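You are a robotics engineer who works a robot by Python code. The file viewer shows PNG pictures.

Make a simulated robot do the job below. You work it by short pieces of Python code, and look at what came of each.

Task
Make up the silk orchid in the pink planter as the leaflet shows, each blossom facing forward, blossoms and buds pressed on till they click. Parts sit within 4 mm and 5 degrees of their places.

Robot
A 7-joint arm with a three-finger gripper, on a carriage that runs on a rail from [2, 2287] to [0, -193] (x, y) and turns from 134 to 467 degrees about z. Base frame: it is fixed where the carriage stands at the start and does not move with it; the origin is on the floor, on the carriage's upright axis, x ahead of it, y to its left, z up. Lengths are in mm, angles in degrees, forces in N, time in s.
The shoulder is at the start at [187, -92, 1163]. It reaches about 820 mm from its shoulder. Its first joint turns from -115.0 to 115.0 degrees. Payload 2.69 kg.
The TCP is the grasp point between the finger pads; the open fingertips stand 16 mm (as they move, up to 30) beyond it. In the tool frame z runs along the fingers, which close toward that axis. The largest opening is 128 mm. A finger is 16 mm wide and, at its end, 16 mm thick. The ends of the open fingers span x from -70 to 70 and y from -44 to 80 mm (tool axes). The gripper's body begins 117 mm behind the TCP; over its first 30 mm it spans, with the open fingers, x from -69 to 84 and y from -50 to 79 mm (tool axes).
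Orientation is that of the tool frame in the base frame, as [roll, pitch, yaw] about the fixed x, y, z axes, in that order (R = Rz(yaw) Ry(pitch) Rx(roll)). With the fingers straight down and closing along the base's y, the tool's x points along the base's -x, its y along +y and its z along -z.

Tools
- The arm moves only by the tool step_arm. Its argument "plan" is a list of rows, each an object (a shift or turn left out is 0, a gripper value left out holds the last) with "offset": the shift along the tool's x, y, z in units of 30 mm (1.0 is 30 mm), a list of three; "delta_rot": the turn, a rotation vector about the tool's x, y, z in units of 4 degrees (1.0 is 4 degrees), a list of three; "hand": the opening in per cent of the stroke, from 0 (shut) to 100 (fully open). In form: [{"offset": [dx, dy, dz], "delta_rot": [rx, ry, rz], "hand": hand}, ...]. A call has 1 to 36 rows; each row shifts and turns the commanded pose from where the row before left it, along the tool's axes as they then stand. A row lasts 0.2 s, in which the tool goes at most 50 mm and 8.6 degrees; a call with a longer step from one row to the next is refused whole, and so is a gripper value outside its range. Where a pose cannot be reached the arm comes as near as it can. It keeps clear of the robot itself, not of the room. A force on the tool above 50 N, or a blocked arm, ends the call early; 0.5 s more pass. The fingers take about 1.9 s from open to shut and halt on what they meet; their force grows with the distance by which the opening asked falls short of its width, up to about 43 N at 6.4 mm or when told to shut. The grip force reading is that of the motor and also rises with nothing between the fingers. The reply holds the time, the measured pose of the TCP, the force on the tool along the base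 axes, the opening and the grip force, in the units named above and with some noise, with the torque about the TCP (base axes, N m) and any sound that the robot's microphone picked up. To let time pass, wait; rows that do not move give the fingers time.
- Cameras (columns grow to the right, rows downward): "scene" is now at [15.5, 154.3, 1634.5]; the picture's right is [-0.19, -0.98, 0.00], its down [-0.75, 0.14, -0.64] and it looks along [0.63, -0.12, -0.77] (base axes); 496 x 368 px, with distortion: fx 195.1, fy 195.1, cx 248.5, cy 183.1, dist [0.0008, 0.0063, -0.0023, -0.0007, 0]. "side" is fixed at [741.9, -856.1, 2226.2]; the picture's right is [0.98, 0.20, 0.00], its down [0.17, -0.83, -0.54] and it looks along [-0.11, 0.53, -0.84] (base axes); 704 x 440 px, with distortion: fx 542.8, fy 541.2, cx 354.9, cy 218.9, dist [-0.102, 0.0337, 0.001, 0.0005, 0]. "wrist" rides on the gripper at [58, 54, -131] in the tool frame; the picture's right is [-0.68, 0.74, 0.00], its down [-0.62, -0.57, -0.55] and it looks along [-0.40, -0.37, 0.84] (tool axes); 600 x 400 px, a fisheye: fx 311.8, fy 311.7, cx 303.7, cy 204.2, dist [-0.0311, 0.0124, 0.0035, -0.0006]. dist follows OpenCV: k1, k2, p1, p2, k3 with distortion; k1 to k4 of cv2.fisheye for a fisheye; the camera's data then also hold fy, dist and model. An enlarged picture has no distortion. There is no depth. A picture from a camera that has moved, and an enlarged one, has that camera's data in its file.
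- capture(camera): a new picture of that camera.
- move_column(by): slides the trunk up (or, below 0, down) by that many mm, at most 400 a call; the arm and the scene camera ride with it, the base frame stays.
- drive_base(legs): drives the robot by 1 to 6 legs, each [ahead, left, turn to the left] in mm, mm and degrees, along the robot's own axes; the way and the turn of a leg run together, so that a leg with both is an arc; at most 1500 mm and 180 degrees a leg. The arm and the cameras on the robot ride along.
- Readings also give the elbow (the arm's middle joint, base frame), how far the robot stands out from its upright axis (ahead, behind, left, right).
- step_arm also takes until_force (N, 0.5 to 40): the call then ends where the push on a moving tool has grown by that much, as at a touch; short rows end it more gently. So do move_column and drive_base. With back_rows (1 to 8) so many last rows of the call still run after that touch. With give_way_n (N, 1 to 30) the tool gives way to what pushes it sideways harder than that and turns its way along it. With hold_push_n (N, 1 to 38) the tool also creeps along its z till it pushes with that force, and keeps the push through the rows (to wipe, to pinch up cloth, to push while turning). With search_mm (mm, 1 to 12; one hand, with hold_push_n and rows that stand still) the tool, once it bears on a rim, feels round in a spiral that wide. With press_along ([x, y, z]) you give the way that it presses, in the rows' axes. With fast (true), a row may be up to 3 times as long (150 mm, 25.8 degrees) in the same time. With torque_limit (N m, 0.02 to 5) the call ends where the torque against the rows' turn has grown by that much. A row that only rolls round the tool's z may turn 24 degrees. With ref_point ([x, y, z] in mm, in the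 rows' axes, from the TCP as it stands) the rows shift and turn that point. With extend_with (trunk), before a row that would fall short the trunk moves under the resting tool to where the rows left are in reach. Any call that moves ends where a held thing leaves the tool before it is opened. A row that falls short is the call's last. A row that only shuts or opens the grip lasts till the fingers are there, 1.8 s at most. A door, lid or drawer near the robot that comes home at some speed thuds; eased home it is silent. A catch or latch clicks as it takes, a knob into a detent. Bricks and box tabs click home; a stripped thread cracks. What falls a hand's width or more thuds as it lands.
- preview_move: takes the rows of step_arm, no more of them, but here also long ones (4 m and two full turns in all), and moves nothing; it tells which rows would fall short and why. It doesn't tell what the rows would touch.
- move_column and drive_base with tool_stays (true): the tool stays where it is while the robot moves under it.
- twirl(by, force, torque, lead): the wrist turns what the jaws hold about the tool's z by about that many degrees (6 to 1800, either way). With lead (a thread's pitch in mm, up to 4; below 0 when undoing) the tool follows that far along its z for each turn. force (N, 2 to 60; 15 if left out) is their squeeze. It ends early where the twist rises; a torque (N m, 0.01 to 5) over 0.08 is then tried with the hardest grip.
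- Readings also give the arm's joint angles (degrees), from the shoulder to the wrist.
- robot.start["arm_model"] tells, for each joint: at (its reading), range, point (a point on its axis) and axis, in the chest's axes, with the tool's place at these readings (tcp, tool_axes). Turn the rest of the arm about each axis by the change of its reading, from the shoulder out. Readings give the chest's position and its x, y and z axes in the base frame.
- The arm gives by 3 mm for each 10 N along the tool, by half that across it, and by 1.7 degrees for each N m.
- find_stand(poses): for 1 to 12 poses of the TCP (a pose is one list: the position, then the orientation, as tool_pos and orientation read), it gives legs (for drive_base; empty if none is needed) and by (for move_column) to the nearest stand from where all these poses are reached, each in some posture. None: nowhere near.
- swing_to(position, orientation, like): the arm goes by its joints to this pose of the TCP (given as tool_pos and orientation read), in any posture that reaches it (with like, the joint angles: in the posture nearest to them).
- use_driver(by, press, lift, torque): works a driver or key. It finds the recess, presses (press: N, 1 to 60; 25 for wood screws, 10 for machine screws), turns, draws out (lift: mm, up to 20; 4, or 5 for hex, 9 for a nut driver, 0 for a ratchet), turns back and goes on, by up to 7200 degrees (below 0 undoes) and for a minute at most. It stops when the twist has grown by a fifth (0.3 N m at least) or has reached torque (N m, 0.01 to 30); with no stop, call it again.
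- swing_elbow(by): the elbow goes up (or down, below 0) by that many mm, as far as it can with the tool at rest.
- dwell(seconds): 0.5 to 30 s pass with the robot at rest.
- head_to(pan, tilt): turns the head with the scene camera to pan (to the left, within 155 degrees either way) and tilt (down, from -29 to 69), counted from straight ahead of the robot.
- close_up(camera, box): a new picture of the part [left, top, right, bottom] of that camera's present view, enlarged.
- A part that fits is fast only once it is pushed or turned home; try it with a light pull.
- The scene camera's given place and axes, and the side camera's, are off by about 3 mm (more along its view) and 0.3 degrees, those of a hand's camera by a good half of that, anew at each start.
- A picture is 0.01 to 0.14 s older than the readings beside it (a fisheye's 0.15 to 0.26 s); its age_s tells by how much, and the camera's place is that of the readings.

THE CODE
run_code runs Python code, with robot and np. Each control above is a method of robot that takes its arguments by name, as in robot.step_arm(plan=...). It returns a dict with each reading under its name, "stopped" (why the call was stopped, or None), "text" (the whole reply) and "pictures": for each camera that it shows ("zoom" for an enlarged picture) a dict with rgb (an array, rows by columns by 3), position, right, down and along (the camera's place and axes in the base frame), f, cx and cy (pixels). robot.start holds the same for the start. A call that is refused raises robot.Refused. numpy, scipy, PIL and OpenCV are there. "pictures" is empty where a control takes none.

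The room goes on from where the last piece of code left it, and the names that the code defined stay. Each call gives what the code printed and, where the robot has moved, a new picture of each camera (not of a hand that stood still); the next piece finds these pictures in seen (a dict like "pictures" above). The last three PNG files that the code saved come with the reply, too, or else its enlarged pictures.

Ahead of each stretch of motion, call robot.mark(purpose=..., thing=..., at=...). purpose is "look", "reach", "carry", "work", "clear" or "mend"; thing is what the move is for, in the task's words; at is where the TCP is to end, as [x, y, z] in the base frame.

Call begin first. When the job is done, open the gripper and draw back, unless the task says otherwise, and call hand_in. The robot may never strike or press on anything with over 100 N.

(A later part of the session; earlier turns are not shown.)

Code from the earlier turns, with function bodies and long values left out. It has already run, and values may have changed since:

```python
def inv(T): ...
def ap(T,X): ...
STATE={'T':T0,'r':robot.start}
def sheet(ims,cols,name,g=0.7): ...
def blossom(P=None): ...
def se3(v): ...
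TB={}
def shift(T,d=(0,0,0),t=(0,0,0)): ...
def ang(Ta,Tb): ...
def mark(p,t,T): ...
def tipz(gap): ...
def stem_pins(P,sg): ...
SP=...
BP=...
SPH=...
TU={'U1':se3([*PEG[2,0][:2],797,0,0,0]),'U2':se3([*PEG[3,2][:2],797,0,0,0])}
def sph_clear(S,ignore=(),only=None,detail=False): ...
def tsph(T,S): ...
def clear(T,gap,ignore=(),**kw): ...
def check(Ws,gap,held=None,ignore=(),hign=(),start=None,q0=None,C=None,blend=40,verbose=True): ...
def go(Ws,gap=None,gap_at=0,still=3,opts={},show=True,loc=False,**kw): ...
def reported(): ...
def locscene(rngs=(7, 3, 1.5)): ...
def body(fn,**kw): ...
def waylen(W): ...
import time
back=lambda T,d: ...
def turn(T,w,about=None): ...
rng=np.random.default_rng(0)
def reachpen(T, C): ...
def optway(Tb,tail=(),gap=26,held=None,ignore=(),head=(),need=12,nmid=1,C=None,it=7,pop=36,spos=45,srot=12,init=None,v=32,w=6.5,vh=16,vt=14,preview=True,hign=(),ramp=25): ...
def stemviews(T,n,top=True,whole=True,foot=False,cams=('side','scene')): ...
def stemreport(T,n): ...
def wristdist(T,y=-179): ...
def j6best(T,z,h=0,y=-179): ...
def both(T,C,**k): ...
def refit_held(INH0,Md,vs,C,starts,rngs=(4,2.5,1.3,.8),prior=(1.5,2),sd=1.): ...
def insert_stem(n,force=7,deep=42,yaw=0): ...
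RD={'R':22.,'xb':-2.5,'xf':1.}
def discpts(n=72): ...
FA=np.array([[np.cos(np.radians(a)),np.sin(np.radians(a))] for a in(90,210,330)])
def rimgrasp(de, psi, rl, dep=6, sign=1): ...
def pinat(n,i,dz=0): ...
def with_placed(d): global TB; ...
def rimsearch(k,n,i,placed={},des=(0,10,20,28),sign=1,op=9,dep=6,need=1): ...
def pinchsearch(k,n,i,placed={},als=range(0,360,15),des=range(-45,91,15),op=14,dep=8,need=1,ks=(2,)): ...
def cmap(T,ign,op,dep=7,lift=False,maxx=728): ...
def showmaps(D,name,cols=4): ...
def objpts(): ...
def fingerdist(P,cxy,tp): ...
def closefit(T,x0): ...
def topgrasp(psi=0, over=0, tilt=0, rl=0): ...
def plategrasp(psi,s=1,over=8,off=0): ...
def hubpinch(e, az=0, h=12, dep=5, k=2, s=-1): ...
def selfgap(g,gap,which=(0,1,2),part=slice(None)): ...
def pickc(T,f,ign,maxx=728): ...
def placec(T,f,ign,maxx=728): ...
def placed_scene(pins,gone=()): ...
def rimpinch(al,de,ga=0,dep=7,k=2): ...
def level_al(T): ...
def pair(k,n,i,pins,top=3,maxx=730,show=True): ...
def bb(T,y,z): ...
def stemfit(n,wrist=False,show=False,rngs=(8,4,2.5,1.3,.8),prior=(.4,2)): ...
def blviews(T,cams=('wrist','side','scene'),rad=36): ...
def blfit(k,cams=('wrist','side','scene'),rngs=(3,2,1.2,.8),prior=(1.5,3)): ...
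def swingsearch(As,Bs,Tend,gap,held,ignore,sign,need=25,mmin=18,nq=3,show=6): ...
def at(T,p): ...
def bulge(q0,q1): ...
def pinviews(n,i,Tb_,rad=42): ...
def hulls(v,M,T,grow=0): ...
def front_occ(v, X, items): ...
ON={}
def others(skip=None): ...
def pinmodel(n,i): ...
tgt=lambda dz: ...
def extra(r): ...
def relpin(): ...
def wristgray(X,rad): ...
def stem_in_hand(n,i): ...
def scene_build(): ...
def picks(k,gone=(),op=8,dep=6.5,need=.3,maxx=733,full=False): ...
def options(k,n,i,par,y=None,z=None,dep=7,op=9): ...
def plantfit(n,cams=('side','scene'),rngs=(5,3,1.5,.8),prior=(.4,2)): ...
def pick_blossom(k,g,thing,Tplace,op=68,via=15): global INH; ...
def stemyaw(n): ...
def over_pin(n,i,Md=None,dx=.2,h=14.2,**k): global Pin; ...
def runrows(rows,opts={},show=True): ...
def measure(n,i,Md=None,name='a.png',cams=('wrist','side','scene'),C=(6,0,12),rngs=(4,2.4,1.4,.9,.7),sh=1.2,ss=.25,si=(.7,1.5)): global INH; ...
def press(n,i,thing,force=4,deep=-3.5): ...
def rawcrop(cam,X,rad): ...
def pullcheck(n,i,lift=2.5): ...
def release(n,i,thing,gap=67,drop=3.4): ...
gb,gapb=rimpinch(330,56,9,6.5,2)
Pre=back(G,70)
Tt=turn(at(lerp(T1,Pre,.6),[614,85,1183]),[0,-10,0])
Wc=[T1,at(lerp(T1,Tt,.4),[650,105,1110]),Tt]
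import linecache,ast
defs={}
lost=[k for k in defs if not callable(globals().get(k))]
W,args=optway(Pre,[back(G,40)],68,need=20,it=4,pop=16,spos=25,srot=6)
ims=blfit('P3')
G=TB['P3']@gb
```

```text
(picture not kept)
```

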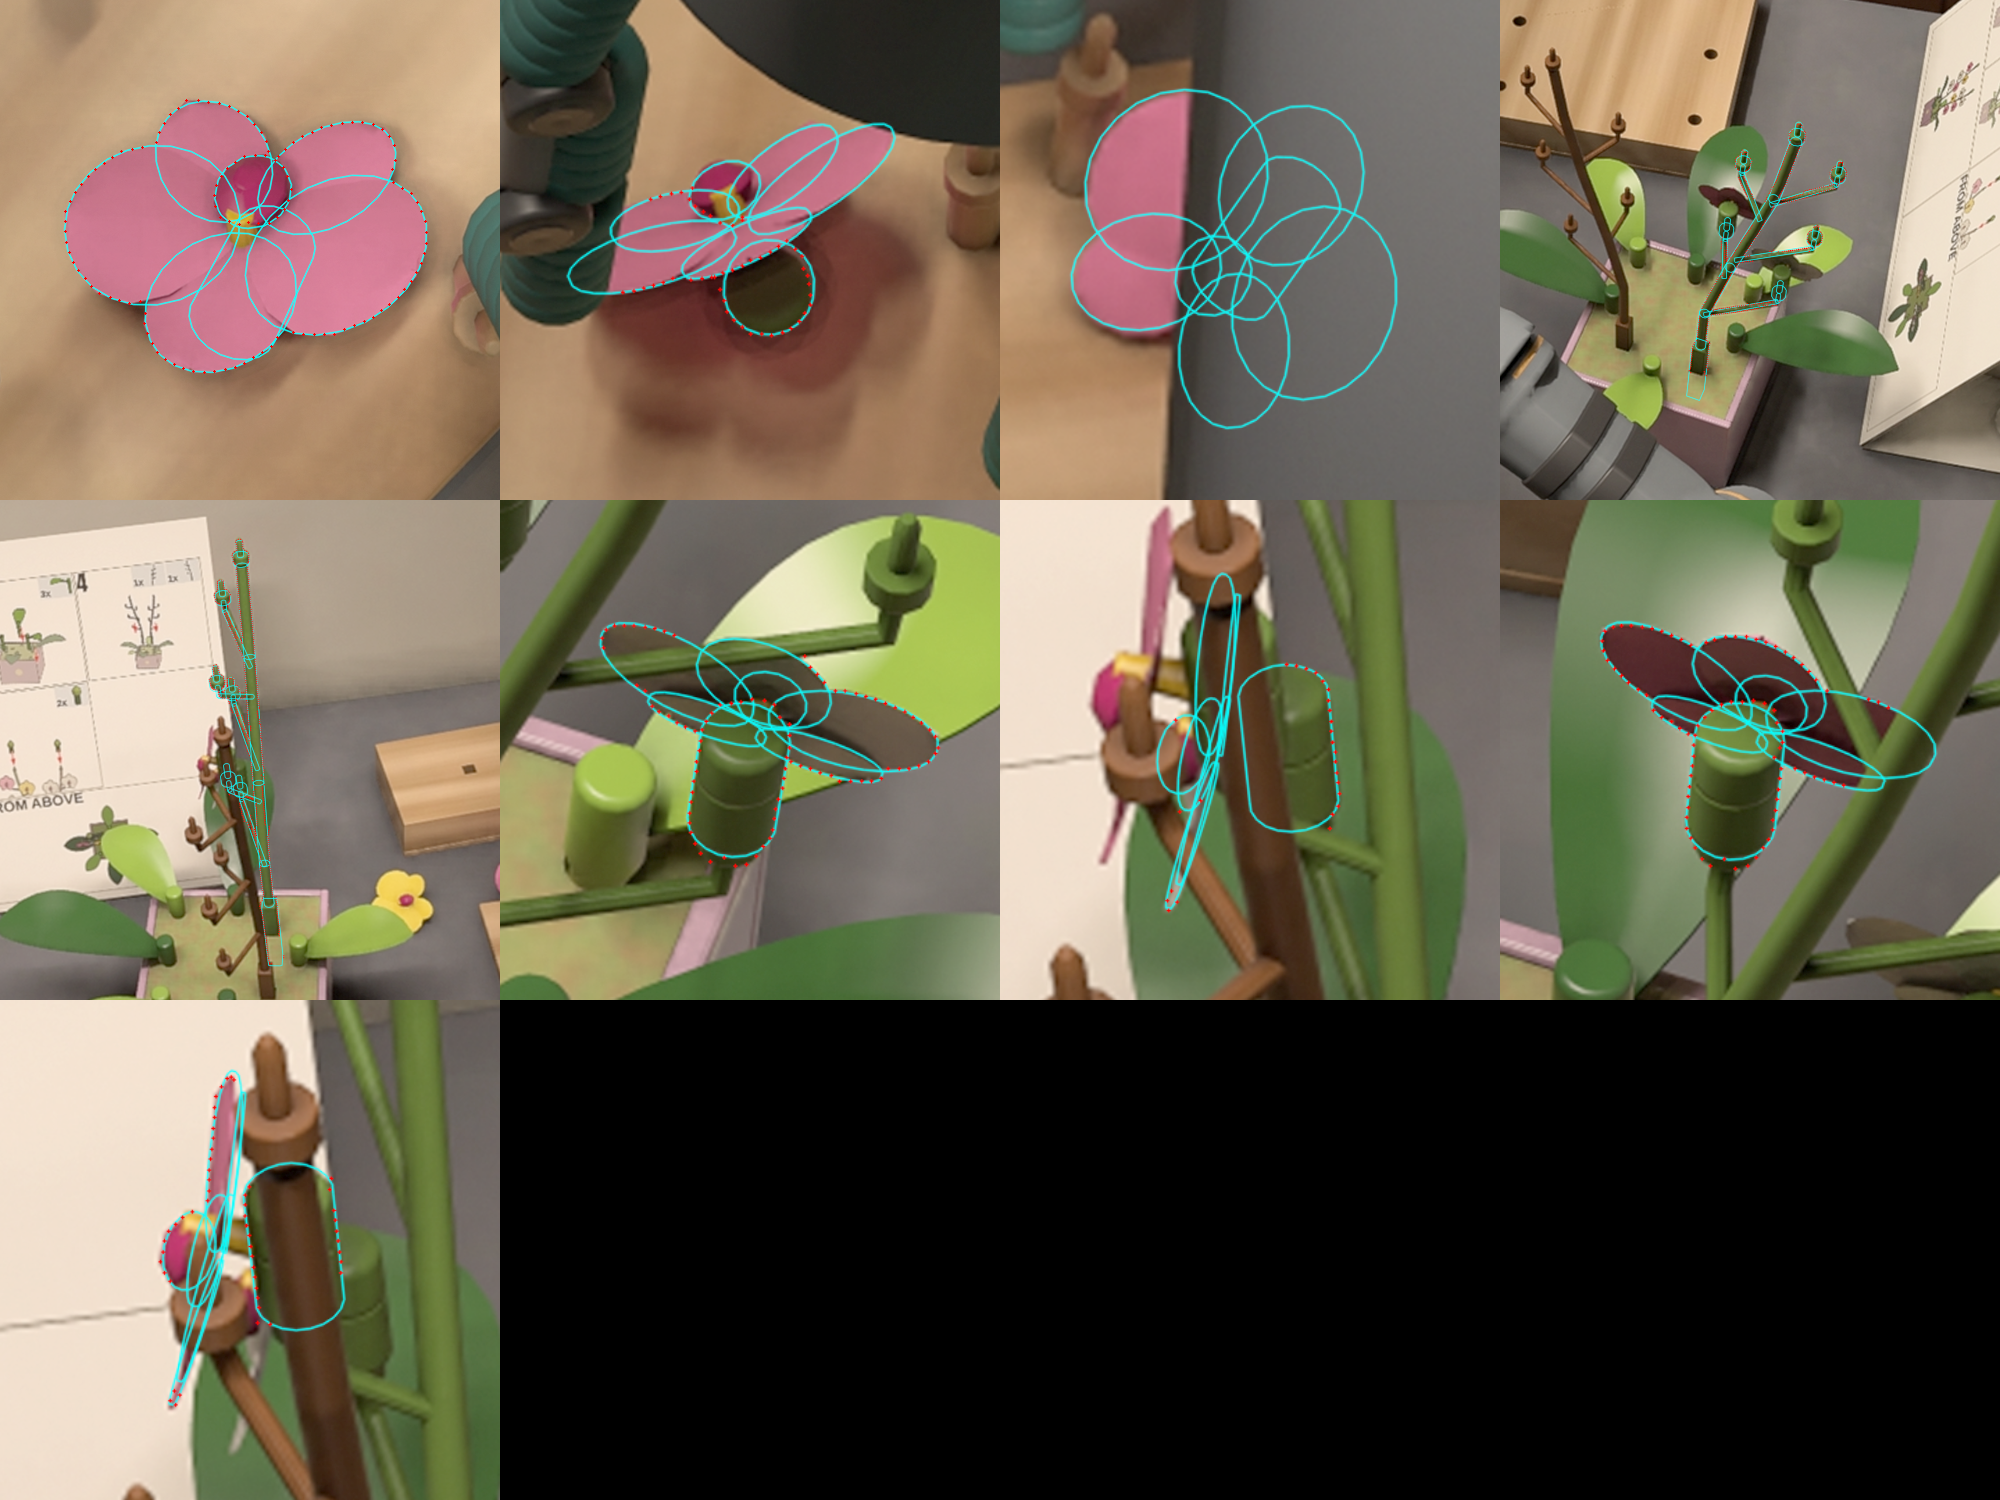

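```python
def densify(P,k=4): Q=np.roll(P,-1,0);return np.concatenate([P+(Q-P)*t for t in np.arange(k)/k])
PET=np.concatenate([densify(p) for p in blossom(BP)['pet']]);print(PET.shape)
def pinchsim(g,kk=2,pts=None,pen=.4):
    # close the two pinching fingers on the petal outline; the flower may slide along the pinch line
    P=ap(inv(g),PET if pts is None else pts);pair_={2:(0,2),0:(1,2),1:(0,1)}[kk];u=FA[pair_[0]]-FA[pair_[1]];u/=np.linalg.norm(u);x=np.array([0,42.])
    for _ in range(60):
        Q=P+np.r_[u*x[0],0];o=[fingerdist(Q,FA[j]*x[1],tipz(2*(x[1]-8))) for j in pair_];d=np.array([k[0] for k in o])+pen
        x+=np.clip([(d[0]-d[1])/2,-(d[0]+d[1])/2/.866],-.7,.7)
        if np.abs(d).max()<.02: break
    c=[Q[k[1]] for k in o];l=c[1]-c[0];l/=np.linalg.norm(l)
    return dict(gap=round(2*(x[1]-8),1),slide=round(x[0],1),angles=[round(np.degrees(np.arccos(o[0][2]@l))),round(np.degrees(np.arccos(-o[1][2]@l)))],depth=[round(tipz(2*(x[1]-8))-p[2],1) for p in c])
RD['R']=22;g1=rimpinch(190,-46,0,9,2)[0];RD['R']=24.6;g2=rimpinch(176,-56,0,7,2)[0];RD['R']=25.2
print('first',pinchsim(g1),'second',pinchsim(g2))
for dep in (6.5,8,9.5):
    g=rimpinch(330,56,9,dep,2)[0];print(dep,pinchsim(g),clear(TB['P3']@g,68,('P3',),detail=True))
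    for dy in (-3,3): print('     ',dy,pinchsim(g@se3([.866*dy,.5*dy,0,0,0,0])))
```

```text
(960, 3)
first {'gap': np.float64(59.1), 'slide': np.float64(-0.1), 'angles': [12, 22], 'depth': [np.float64(15.0), np.float64(14.0)]} second {'gap': np.float64(59.5), 'slide': np.float64(-0.0), 'angles': [19, 10], 'depth': [np.float64(11.9), np.float64(13.3)]}
6.5 {'gap': np.float64(56.2), 'slide': np.float64(-1.1), 'angles': [5, 33], 'depth': [np.float64(17.3), np.float64(17.7)]} {'br': 4.6, 'U2': 13.9, 'peg31': 5.8}
      -3 {'gap': np.float64(50.5), 'slide': np.float64(-2.5), 'angles': [19, 57], 'depth': [np.float64(18.7), np.float64(20.0)]}
      3 {'gap': np.float64(57.6), 'slide': np.float64(-0.1), 'angles': [18, 24], 'depth': [np.float64(14.1), np.float64(15.0)]}
8 {'gap': np.float64(56.2), 'slide': np.float64(-1.1), 'angles': [5, 33], 'depth': [np.float64(18.8), np.float64(19.2)]} {'table': 13.8, 'br': 3.1, 'U2': 14.3, 'peg31': 5.8}
      -3 {'gap': np.float64(50.5), 'slide': np.float64(-2.5), 'angles': [19, 57], 'depth': [np.float64(20.2), np.float64(21.5)]}
      3 {'gap': np.float64(57.6), 'slide': np.float64(-0.1), 'angles': [18, 24], 'depth': [np.float64(15.6), np.float64(16.5)]}
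9.5 {'gap': np.float64(56.2), 'slide': np.float64(-1.1), 'angles': [5, 33], 'depth': [np.float64(20.3), np.float64(20.7)]} {'table': 12.3, 'br': 1.6, 'U2': 14.7, 'peg31': 5.8}
      -3 {'gap': np.float64(50.5), 'slide': np.float64(-2.5), 'angles': [19, 57], 'depth': [np.float64(21.7), np.float64(23.0)]}
      3 {'gap': np.float64(57.6), 'slide': np.float64(-0.1), 'angles': [18, 24], 'depth': [np.float64(17.1), np.float64(18.0)]}
at 304 s; pictures: none, as the robot has not moved
```

```python
def fshift(g,dy,kk=2): a=np.radians({2:30,0:270,1:150}[kk]);return g@se3([np.cos(a)*dy,np.sin(a)*dy,0,0,0,0])
for dy in (0,1,2):
    g=fshift(rimpinch(330,56,9,6,2)[0],dy);print(dy,pinchsim(g),clear(TB['P3']@g,68,('P3',),detail=True),clear(TB['P3']@g,57,('P3',),detail=True),[clear(pinat('n',1,h)@g,gp,detail=True) for h,gp in((0,65),(0,58),(15,58))])
gb=fshift(rimpinch(330,56,9,6,2)[0],1.7)
```

```text
0 {'gap': np.float64(56.2), 'slide': np.float64(-1.1), 'angles': [5, 33], 'depth': [np.float64(16.8), np.float64(17.2)]} {'br': 5.1, 'U2': 13.8, 'peg31': 5.8} {'br': 4.6, 'U2': 13.5, 'peg31': 2.2} [{'stem_n': 4.6}, {'stem_n': 1.2}, {'stem_n': 1.7}]
1 {'gap': np.float64(56.7), 'slide': np.float64(-0.7), 'angles': [11, 34], 'depth': [np.float64(16.0), np.float64(15.9)]} {'br': 5.2, 'U2': 13.7, 'peg31': 6.7} {'br': 4.7, 'U2': 13.5, 'peg31': 3.2} [{'stem_n': 3.7}, {'stem_n': 0.2}, {'stem_n': 2.2}]
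2 {'gap': np.float64(57.3), 'slide': np.float64(-0.4), 'angles': [9, 33], 'depth': [np.float64(13.6), np.float64(14.5)]} {'br': 5.2, 'U2': 13.5, 'peg31': 7.7} {'br': 4.7, 'U2': 13.6, 'peg31': 4.2} [{'stem_n': 2.7}, {'stem_n': -0.8}, {'stem_n': 1.3}]
at 304 s; pictures: none, as the robot has not moved
```

```python
def wayin(g,n,i,gap,k=None):
    # best straight way in to the hover pose and out from the seat; returns clearance and direction
    held=tsph(inv(g),SPH['bl'][::3]);best=(-99,None);Ph=pinat(n,i,15)@g;Pl=pinat(n,i)@g;P=pinat(n,i)
    for el in (0,20,40,60,75):
        for az in (-30,0,30):
            d=P[:3,:3]@np.array([np.cos(np.radians(el))*np.cos(np.radians(az)),np.cos(np.radians(el))*np.sin(np.radians(az)),np.sin(np.radians(el))]);c=99
            for s in (6,12,20,30,42,56):
                T=shift(Ph,d*s);c=min(c,clear(T,gap)[0]-s*.08,sph_clear(tsph(T,held))[0]-s*.08)
                if c<best[0]: break
            if c>best[0]: best=(c,(el,az),d)
    return best
def score(k,n,i,x,kk=2,verbose=False,maxx=728):
    al,de,ga,dy,dep=x;g=fshift(rimpinch(al,de,ga,dep,kk)[0],dy,kk);G=TB[k]@g;Pl=pinat(n,i)@g
    if max(ap(G,[0,0,-280])[0],ap(Pl,[0,0,-280])[0])>maxx: return -50
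    c1=min(clear(G,67,(k,))[0],clear(G,58,(k,))[0],clear(back(G,15),67,(k,))[0])+1
    c2=min(clear(Pl,66)[0],clear(Pl,58)[0],clear(shift(Pl,[0,0,7]),58)[0],clear(shift(Pl,[0,0,14]),58)[0])
    if min(c1,c2)<-1 and not verbose: return min(c1,c2)
    ps=pinchsim(g,kk);c3=(36-max(ps['angles']))*.6;c4=min(ps['depth'])-2;c5=(dep-4.5)*2.5;c6=(5-abs(dy))*2
    if verbose: print('   ',np.round(x,1),'pick',round(c1-1,1),'place',round(c2,1),ps,'wrist',ap(G,[0,0,-280]).round(),ap(Pl,[0,0,-280]).round())
    return min(c1,c2,c3,c4,c5,c6)
def tune(k,n,i,x0,kk=2,it=8,pop=40,sd=(6,6,4,1.5,1),maxx=728):
    mu=np.array(x0,float);sd=np.array(sd,float);allc=[(score(k,n,i,mu,kk,maxx=maxx),mu)]
    for _ in range(it):
        X=mu+rng.normal(size=(pop,5))*sd;X[:,2]=np.clip(X[:,2],-13,13);allc+=[(score(k,n,i,x,kk,maxx=maxx),x) for x in X];allc.sort(key=lambda r:-r[0]);E=np.array([x for _,x in allc[:8]]);mu=E[:4].mean(0);sd=.45*sd+.65*E.std(0)
    x=allc[0][1];score(k,n,i,x,kk,True);g=fshift(rimpinch(x[0],x[1],x[2],x[4],kk)[0],x[3],kk);return allc[0][0],x,g
scene_build();t0=time.time()
for x0 in ((330,56,9,1,6),(334,62,6,1,6),(150,-46,0,0,6),(165,-55,-8,0,6)):
    s,x,g=tune('P3','n',1,x0);print(round(s,1),wayin(g,'n',1,58)[:2])
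print(time.time()-t0)
```

```text
[334.5  61.8   3.3   2.9   6.2] pick 1.8 place 3.0 {'gap': np.float64(58.4), 'slide': np.float64(0.2), 'angles': [9, 15], 'depth': [np.float64(13.6), np.float64(11.1)]} wrist [ 718. -301. 1085.] [ 650.   91. 1240.]
2.8 (np.float64(-4.544254855126317), (75, -30))
    [335.6  60.5  -0.9   2.1   6.9] pick 2.0 place 3.0 {'gap': np.float64(57.9), 'slide': np.float64(0.4), 'angles': [5, 21], 'depth': [np.float64(13.6), np.float64(9.3)]} wrist [ 725. -284. 1085.] [ 667.   97. 1233.]
3.0 (np.float64(-3.7870949318301133), (75, -30))
    [152.9 -47.3   0.2  -2.5   6.4] pick 3.7 place 4.8 {'gap': np.float64(57.5), 'slide': np.float64(-0.9), 'angles': [9, 22], 'depth': [np.float64(8.8), np.float64(12.5)]} wrist [ 649. -208. 1084.] [ 664.  199. 1197.]
4.7 (np.float64(6.979006134925413), (60, 0))
    [155.8 -47.4  -2.1  -2.8   6.3] pick 3.2 place 5.2 {'gap': np.float64(58.3), 'slide': np.float64(-0.5), 'angles': [11, 20], 'depth': [np.float64(10.2), np.float64(12.0)]} wrist [ 634. -225. 1087.] [ 642.  199. 1206.]
4.2 (np.float64(6.979006134925434), (60, 0))
22.200390815734863
at 304 s; pictures: none, as the robot has not moved
```

```python
def options(k,n,i,x,stands):
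    for kk in (2,1,0):
        g=fshift(rimpinch(x[0],x[1],x[2],x[4],kk)[0],x[3],kk);G=TB[k]@g;print('k',kk,'turn',round(ang(STATE['T'],G)),'pick',round(clear(G,67,(k,))[0],1),'place',round(clear(pinat(n,i)@g,66)[0],1),'way',wayin(g,n,i,58)[:2])
        print('    pick',stands[0],bb(G,*stands[0]))
        for st in stands[1:]: print('    place',st,bb(pinat(n,i,8)@g,*st))
xP3=[154,-47.3,-.7,-2.5,6.4];score('P3','n',1,xP3,verbose=True)
options('P3','n',1,xP3,[(-117,1158),(-117,1158),(0,1158),(60,1158)])
ON['n',1]=se3([*stem_pins(SP,1)[1],0,0,0]);scene_build()
for x0 in ((0,50,0,0,7),(350,40,4,0,7),(180,-55,0,0,7),(0,20,0,0,7)):
    s,x,g=tune('Y1','n',2,x0,it=6,pop=30);print(round(s,1),wayin(g,'n',2,60)[:2])
del ON['n',1];scene_build()
```

```text
[154.  -47.3  -0.7  -2.5   6.4] pick 3.4 place 4.8 {'gap': np.float64(57.9), 'slide': np.float64(-0.7), 'angles': [7, 22], 'depth': [np.float64(9.7), np.float64(12.7)]} wrist [ 643. -215. 1085.] [ 656.  199. 1201.]
k 2 turn 178 pick 3.4 place 6.2 way (np.float64(6.979006134925459), (60, 0))
    pick (-117, 1158) [(15, [-40, 63, 78, 45, -31, 64, 157]), None]
    place (-117, 1158) [(6, [-30, 2, 71, 30, -70, 145, -154]), (6, [-30, 2, 71, 30, -135, -145, 141])]
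    place (0, 1158) [(38, [-5, -18, 56, 63, -51, 114, -134]), (20, [15, -44, 64, 44, -144, -131, 134])]
    place (60, 1158) [(39, [0, -18, 52, 72, -50, 106, -133]), (16, [30, -56, 66, 40, -144, -134, 132])]
k 1 turn 63 pick 3.4 place 6.2 way (np.float64(6.979006134925486), (60, 0))
    pick (-117, 1158) [(58, [10, -1, 63, 82, -30, 42, 66]), None]
    place (-117, 1158) [(6, [-30, 2, 71, 30, -70, 145, 86]), (6, [-30, 2, 71, 30, -135, -145, 21])]
    place (0, 1158) [(42, [-20, 1, 54, 66, -52, 110, 104]), (20, [15, -44, 64, 44, -144, -131, 14])]
    place (60, 1158) [(50, [-15, 2, 51, 74, -51, 102, 105]), (16, [30, -56, 66, 40, -144, -134, 12])]
k 0 turn 59 pick 3.4 place 6.2 way (np.float64(6.979006134925479), (60, 0))
    pick (-117, 1158) [(58, [10, -1, 63, 82, -30, 42, -54]), None]
    place (-117, 1158) [(6, [-30, 2, 71, 30, -70, 145, -34]), (6, [-30, 2, 71, 30, -135, -145, -99])]
    place (0, 1158) [(42, [-20, 1, 54, 66, -52, 110, -16]), (20, [15, -44, 64, 44, -144, -131, -106])]
    place (60, 1158) [(50, [-15, 2, 51, 74, -51, 102, -15]), (16, [30, -56, 66, 40, -144, -134, -108])]
    [-9.8 50.   0.5  2.6  6.3] pick 5.0 place 4.4 {'gap': np.float64(60.1), 'slide': np.float64(0.2), 'angles': [3, 8], 'depth': [np.float64(11.4), np.float64(9.9)]} wrist [ 462.  -70. 1080.] [ 639.  151. 1290.]
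4.4 (np.float64(6.635962842953148), (40, -30))
    [350.6  40.3   4.    2.5   7.2] pick 4.1 place 4.8 {'gap': np.float64(60.2), 'slide': np.float64(-0.1), 'angles': [8, 10], 'depth': [np.float64(12.5), np.float64(13.9)]} wrist [ 453. -123. 1076.] [ 621.  197. 1267.]
4.8 (np.float64(6.49883660135027), (60, 0))
    [194.1 -58.4   3.   -0.7   6.2] pick 3.3 place 4.9 {'gap': np.float64(59.5), 'slide': np.float64(-0.1), 'angles': [2, 20], 'depth': [np.float64(14.1), np.float64(12.1)]} wrist [ 532. -115. 1078.] [ 555.  158. 1290.]
4.1 (np.float64(6.897936003891889), (40, 0))
    [-9.7 25.   0.7  0.3  6.5] pick 3.2 place 4.3 {'gap': np.float64(60.1), 'slide': np.float64(0.1), 'angles': [2, 6], 'depth': [np.float64(12.1), np.float64(11.8)]} wrist [ 399. -180. 1054.] [ 640.  259. 1218.]
4.2 (np.float64(6.498836601350257), (60, 0))
at 304 s; pictures: none, as the robot has not moved
```

```python
import inspect
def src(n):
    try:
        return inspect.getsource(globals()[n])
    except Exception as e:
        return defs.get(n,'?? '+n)
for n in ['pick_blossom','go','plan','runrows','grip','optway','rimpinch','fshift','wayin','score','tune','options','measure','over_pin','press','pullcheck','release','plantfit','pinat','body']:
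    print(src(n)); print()
```

```text
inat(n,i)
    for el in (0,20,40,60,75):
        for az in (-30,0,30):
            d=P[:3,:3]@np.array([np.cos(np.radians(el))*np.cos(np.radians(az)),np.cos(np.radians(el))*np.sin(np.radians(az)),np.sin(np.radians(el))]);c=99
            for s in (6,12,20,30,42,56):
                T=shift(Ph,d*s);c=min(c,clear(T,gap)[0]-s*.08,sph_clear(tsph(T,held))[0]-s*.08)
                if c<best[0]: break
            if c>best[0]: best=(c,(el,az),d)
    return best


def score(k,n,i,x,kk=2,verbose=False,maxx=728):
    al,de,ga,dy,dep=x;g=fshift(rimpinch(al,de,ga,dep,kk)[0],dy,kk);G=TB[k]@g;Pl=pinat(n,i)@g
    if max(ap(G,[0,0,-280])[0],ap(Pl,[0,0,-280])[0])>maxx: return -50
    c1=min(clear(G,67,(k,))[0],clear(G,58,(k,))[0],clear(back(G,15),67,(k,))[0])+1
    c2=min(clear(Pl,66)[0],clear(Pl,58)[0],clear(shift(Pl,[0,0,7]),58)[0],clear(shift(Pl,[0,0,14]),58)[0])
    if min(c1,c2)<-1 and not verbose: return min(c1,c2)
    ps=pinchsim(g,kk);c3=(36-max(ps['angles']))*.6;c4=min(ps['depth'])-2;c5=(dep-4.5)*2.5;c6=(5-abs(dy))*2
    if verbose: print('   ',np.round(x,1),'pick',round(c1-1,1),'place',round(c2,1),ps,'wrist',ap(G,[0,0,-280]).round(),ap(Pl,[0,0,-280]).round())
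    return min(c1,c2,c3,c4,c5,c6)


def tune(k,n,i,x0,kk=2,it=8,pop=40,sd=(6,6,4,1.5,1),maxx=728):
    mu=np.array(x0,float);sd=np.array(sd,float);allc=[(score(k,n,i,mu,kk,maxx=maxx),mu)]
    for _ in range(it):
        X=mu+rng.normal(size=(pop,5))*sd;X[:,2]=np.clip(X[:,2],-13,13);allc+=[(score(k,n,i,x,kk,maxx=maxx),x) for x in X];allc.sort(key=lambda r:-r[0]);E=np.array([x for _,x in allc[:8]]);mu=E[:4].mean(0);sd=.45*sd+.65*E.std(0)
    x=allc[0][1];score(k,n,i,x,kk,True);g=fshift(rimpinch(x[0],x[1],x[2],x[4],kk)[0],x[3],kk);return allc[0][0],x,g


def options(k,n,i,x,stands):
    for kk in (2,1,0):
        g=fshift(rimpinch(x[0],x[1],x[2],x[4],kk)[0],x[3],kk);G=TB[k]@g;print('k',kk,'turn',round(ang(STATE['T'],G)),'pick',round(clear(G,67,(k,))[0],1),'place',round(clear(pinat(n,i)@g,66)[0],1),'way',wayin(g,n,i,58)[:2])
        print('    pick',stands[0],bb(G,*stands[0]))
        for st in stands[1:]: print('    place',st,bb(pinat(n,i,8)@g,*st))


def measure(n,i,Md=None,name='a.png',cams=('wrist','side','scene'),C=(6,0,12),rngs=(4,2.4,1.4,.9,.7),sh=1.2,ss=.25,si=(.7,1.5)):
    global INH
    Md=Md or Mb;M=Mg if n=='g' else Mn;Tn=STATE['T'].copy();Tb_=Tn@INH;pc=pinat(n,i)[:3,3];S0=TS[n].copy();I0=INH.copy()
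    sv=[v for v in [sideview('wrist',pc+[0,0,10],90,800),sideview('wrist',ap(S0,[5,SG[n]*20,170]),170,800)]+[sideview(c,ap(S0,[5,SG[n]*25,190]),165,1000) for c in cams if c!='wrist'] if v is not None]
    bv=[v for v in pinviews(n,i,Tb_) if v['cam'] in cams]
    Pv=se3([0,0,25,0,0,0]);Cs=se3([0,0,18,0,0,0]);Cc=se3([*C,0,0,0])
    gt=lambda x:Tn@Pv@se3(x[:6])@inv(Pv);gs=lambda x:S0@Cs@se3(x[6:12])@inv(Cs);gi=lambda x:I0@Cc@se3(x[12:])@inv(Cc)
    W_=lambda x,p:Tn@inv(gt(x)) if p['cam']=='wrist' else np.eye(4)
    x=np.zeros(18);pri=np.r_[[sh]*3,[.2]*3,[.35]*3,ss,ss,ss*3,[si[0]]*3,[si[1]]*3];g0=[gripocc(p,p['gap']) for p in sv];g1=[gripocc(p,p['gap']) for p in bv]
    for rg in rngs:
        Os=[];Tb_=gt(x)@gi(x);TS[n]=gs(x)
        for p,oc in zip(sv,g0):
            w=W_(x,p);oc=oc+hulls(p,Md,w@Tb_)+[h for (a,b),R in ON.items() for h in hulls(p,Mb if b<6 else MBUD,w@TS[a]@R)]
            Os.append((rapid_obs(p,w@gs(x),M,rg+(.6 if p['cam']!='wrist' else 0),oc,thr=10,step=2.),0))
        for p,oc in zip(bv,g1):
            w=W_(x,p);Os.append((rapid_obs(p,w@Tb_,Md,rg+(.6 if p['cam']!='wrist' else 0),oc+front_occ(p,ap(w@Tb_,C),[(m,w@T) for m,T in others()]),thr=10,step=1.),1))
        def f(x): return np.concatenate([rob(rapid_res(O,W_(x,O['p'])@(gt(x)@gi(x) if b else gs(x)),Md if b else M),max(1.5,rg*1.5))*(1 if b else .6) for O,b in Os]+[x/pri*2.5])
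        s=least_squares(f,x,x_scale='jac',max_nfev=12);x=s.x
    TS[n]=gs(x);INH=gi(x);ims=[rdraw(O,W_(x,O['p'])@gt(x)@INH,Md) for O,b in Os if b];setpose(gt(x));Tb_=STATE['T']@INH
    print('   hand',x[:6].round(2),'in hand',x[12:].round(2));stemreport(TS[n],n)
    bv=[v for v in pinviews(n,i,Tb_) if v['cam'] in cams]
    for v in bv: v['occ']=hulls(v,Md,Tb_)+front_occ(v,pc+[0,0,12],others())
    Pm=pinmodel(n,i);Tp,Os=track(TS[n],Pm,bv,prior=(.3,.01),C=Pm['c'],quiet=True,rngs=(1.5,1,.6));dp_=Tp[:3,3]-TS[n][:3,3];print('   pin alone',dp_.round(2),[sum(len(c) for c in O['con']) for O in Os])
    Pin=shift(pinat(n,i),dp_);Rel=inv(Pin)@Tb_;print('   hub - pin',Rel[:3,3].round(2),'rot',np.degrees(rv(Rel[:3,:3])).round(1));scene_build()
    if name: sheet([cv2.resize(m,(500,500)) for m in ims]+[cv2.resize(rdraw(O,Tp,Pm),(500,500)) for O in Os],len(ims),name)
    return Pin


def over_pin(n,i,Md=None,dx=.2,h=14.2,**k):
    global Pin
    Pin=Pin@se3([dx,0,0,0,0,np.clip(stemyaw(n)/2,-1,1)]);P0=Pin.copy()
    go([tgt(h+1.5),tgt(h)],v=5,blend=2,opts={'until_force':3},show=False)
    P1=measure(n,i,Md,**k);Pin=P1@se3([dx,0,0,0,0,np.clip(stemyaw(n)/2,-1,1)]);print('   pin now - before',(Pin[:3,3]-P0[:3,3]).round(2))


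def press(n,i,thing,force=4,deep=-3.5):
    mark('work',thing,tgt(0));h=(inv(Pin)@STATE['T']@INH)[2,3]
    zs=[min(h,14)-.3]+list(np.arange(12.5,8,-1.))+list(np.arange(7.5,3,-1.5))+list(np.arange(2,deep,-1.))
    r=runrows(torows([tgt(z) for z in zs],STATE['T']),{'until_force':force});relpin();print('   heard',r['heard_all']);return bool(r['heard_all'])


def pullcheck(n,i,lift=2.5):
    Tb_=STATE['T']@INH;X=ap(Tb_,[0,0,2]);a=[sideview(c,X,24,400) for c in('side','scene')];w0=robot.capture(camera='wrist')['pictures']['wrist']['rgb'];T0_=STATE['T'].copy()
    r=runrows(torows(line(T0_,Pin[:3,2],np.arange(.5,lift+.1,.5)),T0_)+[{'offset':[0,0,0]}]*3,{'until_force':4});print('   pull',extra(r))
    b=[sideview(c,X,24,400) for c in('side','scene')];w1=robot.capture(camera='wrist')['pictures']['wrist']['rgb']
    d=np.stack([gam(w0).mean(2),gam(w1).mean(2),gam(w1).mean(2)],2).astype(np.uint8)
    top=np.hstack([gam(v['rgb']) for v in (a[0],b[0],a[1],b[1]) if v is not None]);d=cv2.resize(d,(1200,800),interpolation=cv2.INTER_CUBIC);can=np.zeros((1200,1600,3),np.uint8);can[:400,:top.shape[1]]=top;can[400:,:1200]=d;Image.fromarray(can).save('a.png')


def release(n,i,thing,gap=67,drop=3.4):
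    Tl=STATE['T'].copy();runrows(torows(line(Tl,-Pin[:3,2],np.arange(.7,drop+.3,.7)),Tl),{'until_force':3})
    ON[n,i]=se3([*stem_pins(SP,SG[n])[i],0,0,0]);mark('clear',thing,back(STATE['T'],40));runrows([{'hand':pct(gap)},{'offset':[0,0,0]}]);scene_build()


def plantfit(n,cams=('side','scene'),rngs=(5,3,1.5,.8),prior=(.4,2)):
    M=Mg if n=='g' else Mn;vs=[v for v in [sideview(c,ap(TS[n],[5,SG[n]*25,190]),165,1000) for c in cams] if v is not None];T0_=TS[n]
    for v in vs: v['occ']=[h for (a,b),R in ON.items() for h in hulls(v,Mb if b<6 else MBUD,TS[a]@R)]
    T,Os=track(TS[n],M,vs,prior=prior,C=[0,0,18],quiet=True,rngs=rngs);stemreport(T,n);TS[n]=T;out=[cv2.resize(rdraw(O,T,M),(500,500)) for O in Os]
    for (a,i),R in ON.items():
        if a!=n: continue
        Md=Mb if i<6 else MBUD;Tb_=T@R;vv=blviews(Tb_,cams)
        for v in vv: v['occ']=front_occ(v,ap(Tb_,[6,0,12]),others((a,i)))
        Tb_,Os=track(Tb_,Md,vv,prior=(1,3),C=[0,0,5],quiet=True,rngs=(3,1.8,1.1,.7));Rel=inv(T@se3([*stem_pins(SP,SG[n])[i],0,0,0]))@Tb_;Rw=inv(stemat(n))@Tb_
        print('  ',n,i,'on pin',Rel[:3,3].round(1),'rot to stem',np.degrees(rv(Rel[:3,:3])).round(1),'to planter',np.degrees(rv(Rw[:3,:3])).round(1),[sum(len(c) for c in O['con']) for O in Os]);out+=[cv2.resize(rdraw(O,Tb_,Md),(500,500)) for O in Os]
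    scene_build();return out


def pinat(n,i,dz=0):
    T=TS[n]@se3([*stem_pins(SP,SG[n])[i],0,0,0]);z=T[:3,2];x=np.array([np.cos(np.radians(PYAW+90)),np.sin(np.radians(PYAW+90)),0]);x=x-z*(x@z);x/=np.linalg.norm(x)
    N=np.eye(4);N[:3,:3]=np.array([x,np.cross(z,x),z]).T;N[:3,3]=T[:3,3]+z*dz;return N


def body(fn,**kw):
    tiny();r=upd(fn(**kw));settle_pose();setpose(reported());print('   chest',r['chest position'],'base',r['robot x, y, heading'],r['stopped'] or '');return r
at 304 s; pictures: none, as the robot has not moved
```

```python
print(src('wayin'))
xP3=[154,-47.3,-.7,-2.5,6.4]
score('P3','n',1,xP3,0,True)
options('P3','n',1,xP3,[(-117,1157),(0,1157),(60,1157),(120,1157)])
print(STATE['T'].round(2), STATE['r']['joint angles'], STATE['r']['robot x, y, heading'])
print({k:(T[:3,3].round(1),T[:3,0].round(2),T[:3,2].round(2)) for k,T in TB.items()})
print({k:(T[:3,3].round(1),T[:3,0].round(2),T[:3,2].round(2)) for k,T in TU.items()})
for n in 'gn':
    for i in range(1,7): print(n,i,pinat(n,i)[:3,3].round(1))
```

```text
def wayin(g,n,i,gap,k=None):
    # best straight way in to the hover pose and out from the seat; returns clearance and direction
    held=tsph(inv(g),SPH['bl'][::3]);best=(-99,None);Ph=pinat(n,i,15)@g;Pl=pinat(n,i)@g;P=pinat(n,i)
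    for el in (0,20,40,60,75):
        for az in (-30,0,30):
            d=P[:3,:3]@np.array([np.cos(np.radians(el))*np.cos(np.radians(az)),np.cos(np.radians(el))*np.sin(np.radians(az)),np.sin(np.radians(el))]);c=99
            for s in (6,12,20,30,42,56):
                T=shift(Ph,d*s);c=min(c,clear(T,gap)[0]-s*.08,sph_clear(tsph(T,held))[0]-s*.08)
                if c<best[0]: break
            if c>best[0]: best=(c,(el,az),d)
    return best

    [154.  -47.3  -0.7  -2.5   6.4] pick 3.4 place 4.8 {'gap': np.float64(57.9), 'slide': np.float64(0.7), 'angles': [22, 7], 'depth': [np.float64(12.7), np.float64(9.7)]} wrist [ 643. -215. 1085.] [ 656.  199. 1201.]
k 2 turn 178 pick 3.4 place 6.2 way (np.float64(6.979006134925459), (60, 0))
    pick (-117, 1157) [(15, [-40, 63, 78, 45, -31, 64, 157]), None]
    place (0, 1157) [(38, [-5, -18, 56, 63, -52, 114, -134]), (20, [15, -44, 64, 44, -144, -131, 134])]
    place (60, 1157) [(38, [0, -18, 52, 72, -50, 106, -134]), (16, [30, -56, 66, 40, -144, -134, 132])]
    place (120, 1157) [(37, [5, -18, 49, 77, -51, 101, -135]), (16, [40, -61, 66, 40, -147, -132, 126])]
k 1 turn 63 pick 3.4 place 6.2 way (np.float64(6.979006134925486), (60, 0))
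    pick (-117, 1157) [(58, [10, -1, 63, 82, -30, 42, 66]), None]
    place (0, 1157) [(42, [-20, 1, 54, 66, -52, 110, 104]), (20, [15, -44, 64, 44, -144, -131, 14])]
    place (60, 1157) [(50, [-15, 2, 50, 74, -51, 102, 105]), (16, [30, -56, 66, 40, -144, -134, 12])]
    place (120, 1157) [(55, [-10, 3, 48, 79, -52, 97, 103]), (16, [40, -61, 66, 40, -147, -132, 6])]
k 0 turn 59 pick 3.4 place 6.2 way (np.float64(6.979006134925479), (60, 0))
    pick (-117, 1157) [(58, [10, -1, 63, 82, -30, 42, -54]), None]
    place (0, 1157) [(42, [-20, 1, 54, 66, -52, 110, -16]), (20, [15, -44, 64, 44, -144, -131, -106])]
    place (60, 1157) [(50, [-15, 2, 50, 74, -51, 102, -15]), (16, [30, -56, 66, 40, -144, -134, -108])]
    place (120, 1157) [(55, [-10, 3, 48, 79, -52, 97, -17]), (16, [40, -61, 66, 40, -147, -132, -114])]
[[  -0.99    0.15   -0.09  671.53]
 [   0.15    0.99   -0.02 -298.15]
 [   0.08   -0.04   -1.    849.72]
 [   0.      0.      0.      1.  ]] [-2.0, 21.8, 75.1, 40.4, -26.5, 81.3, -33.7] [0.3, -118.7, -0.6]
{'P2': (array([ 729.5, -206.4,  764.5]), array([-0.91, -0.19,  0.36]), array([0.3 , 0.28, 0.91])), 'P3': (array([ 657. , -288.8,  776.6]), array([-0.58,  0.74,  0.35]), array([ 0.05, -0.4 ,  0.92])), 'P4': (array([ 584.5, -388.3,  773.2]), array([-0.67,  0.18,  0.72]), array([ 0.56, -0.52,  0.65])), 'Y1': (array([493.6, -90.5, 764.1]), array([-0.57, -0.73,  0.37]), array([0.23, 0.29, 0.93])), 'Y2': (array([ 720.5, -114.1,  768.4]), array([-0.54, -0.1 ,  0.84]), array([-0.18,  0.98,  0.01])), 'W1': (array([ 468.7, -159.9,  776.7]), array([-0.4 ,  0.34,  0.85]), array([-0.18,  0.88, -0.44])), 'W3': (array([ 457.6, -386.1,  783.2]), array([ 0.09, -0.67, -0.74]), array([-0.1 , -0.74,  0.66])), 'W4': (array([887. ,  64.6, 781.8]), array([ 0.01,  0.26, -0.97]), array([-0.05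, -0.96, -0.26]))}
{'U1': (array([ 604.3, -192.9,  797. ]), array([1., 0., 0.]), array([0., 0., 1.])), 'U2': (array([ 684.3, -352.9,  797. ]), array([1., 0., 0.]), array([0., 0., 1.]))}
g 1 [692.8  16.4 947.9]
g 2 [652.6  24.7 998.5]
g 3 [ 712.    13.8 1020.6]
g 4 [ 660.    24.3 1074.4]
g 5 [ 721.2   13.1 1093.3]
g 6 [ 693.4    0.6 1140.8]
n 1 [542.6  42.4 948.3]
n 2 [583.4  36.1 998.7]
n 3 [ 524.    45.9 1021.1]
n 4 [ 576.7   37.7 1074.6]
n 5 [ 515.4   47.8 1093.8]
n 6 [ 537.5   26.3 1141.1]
at 304 s; pictures: none, as the robot has not moved
```

```python
kk=0;gb=fshift(rimpinch(xP3[0],xP3[1],xP3[2],xP3[4],kk)[0],xP3[3],kk);G=TB['P3']@gb
print(G[:3,3],back(G,30)[:3,3],ang(STATE['T'],G))
W,args=optway(back(G,30),[],67,need=14,v=20,w=8)
check(W,67)
```

```text
[ 636.64 -269.1   810.64] [ 637.29 -263.25  840.06] 58.7612777303715
   way 1 len 201 pen 0 ('peg31', np.float64(11.3)) [[640.0, -268.0, 850.0], [637.0, -263.0, 840.0]]
  leg 0 {'hand': (13.8, 'peg31', 0.79)}
  leg 1 {'hand': (11.3, 'peg31', 1.72)}
  ik err 0.2 q [-20.  38.  63.  73. -30.  50. -69.]
at 304 s; pictures: scene, wrist, side, z.png
```

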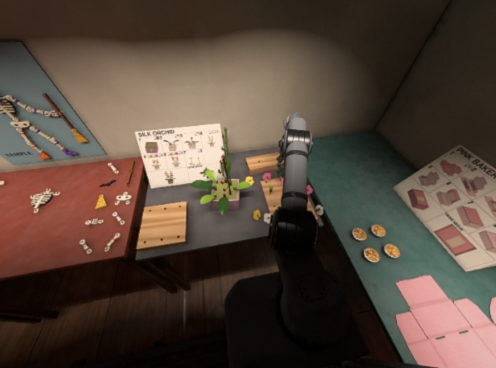

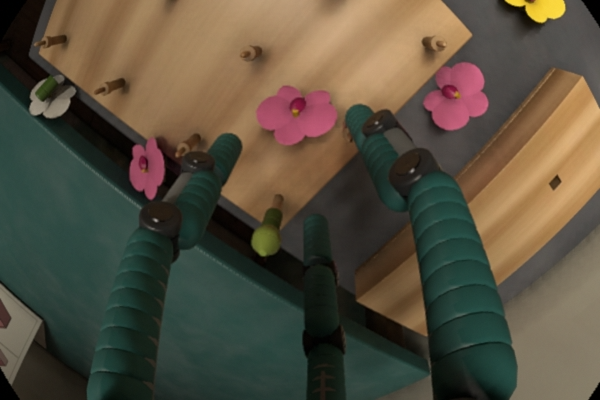

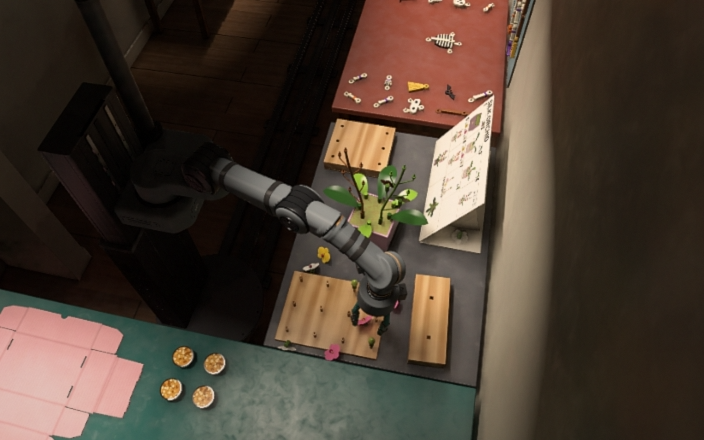

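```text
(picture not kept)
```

```python
mark('reach','pink blossom',G)
go(W,loc=True,**args)
ims=blfit('P3');sheet(ims,3,'a.png')
score('P3','n',1,xP3,0,True)
```

```text
t 306.4 pos [638.5, -262.5, 839.6] F [-0.14, -0.3, -0.28] M [-0.04, 0.03, 0.02] gap 67.4 gf 0.1 q [-20, 38, 63, 73, -30, 50, -69] 
   seen: shift [-0.11  1.09  0.  ] [-0.03  0.05 -0.19] sd [0.24 0.22 0.23] n 183 / 183 br:61 sr:102 sr1:20
   pose [ 637.5  -262.07  839.96] err [ 0.21  1.18 -0.1 ] [-0.07  0.01 -0.27]
P3 moved [-0.11 -0.04  0.19] [-0.1  0.  -0.1]
    [154.  -47.3  -0.7  -2.5   6.4] pick 3.4 place 4.8 {'gap': np.float64(57.9), 'slide': np.float64(0.7), 'angles': [22, 7], 'depth': [np.float64(12.7), np.float64(9.7)]} wrist [ 643. -214. 1085.] [ 656.  199. 1201.]
at 306 s; pictures: scene, wrist, side, z.png, a.png
```

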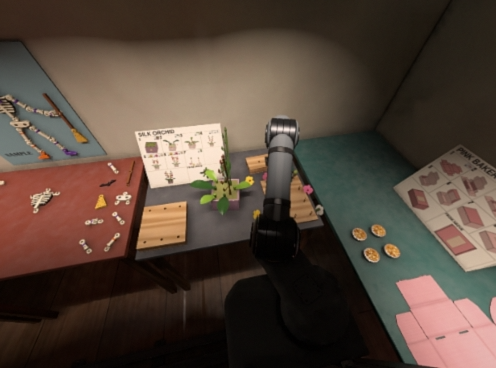

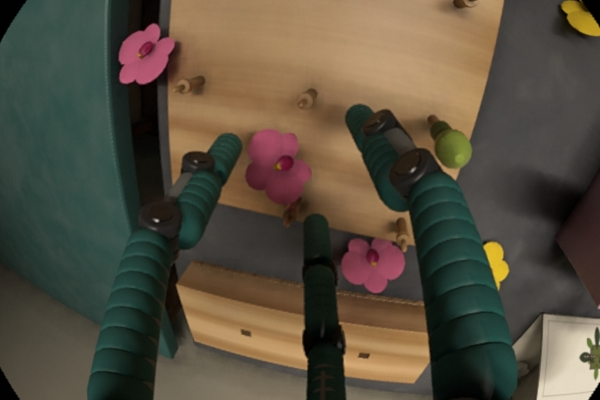

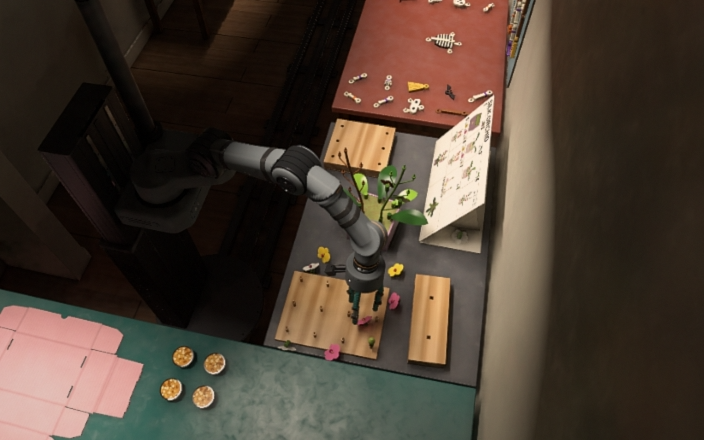

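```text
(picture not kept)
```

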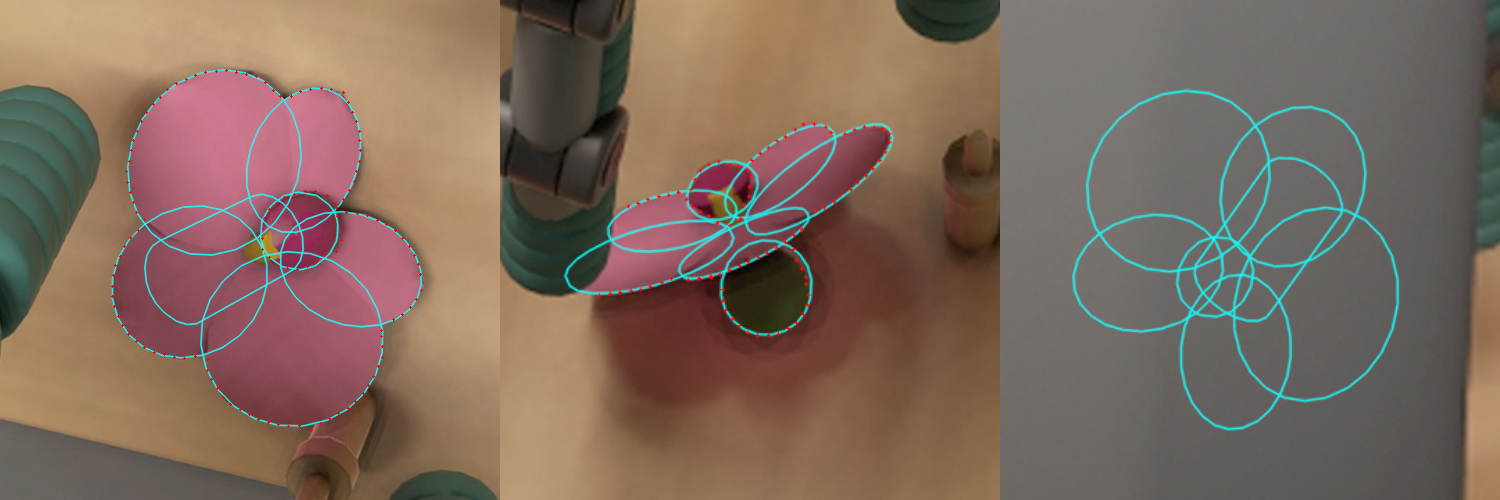

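```python
pick_blossom('P3',gb,'pink blossom',pinat('n',1)@gb)
```

```text
t 308.3 pos [638.0, -269.9, 810.7] F [1.0, -0.3, -0.4] M [0.0, 0.0, 0.0] gap 67.4 gf 0.0 q [-19, 38, 67, 71, -30, 47, -67] 
   pose [ 636.63 -269.06  810.82] err [ 0.06  0.02 -0.  ] [-0.01 -0.01 -0.01]
t 314.0 pos [637.9, -269.8, 810.9] F [0.32, -0.31, 0.66] M [0.01, 0.01, -0.03] gap 57.3 gf 43.3 q [-19, 38, 67, 71, -30, 47, -68] 
   held: in hand [ 1.7   0.43 -0.94  0.   -0.17  0.41] hand [-0.94 -0.56 -0.17  0.01  0.02 -0.05] sd [0.27 0.07 0.25 0.28 0.33 0.42 0.34 0.38 0.6 ] med 0.6 200
   centre in hand [ -0.2 -19.1  22.4] planned [ -0.  -21.1  22.2]
at 314 s; pictures: scene, wrist, side, z.png, a.png
```

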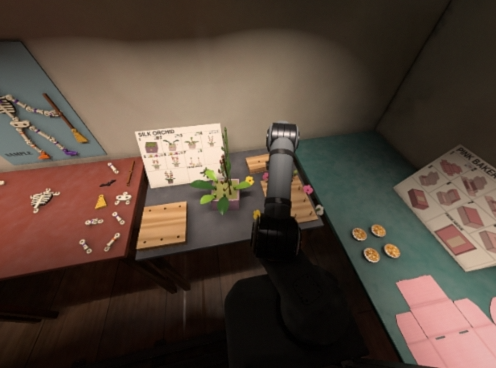

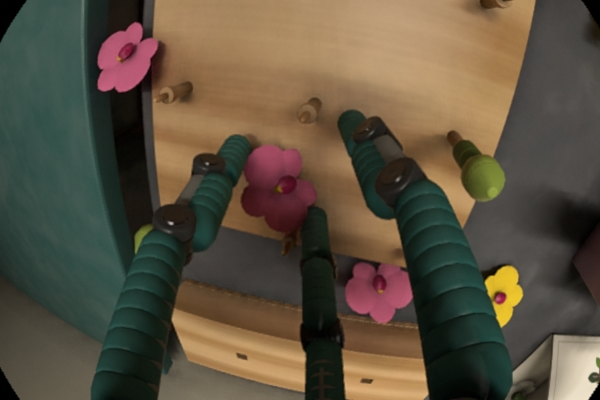

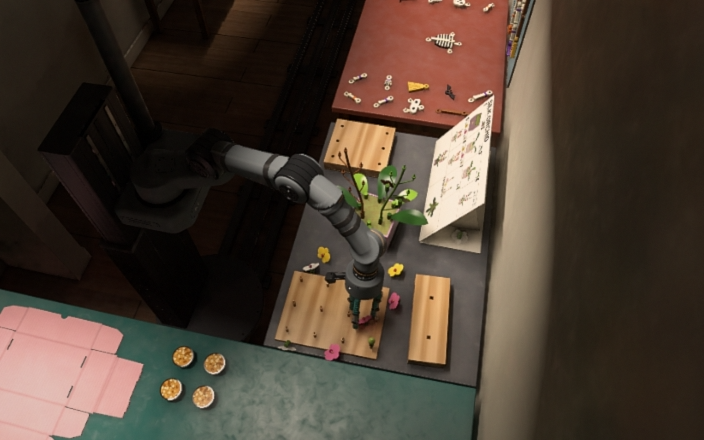

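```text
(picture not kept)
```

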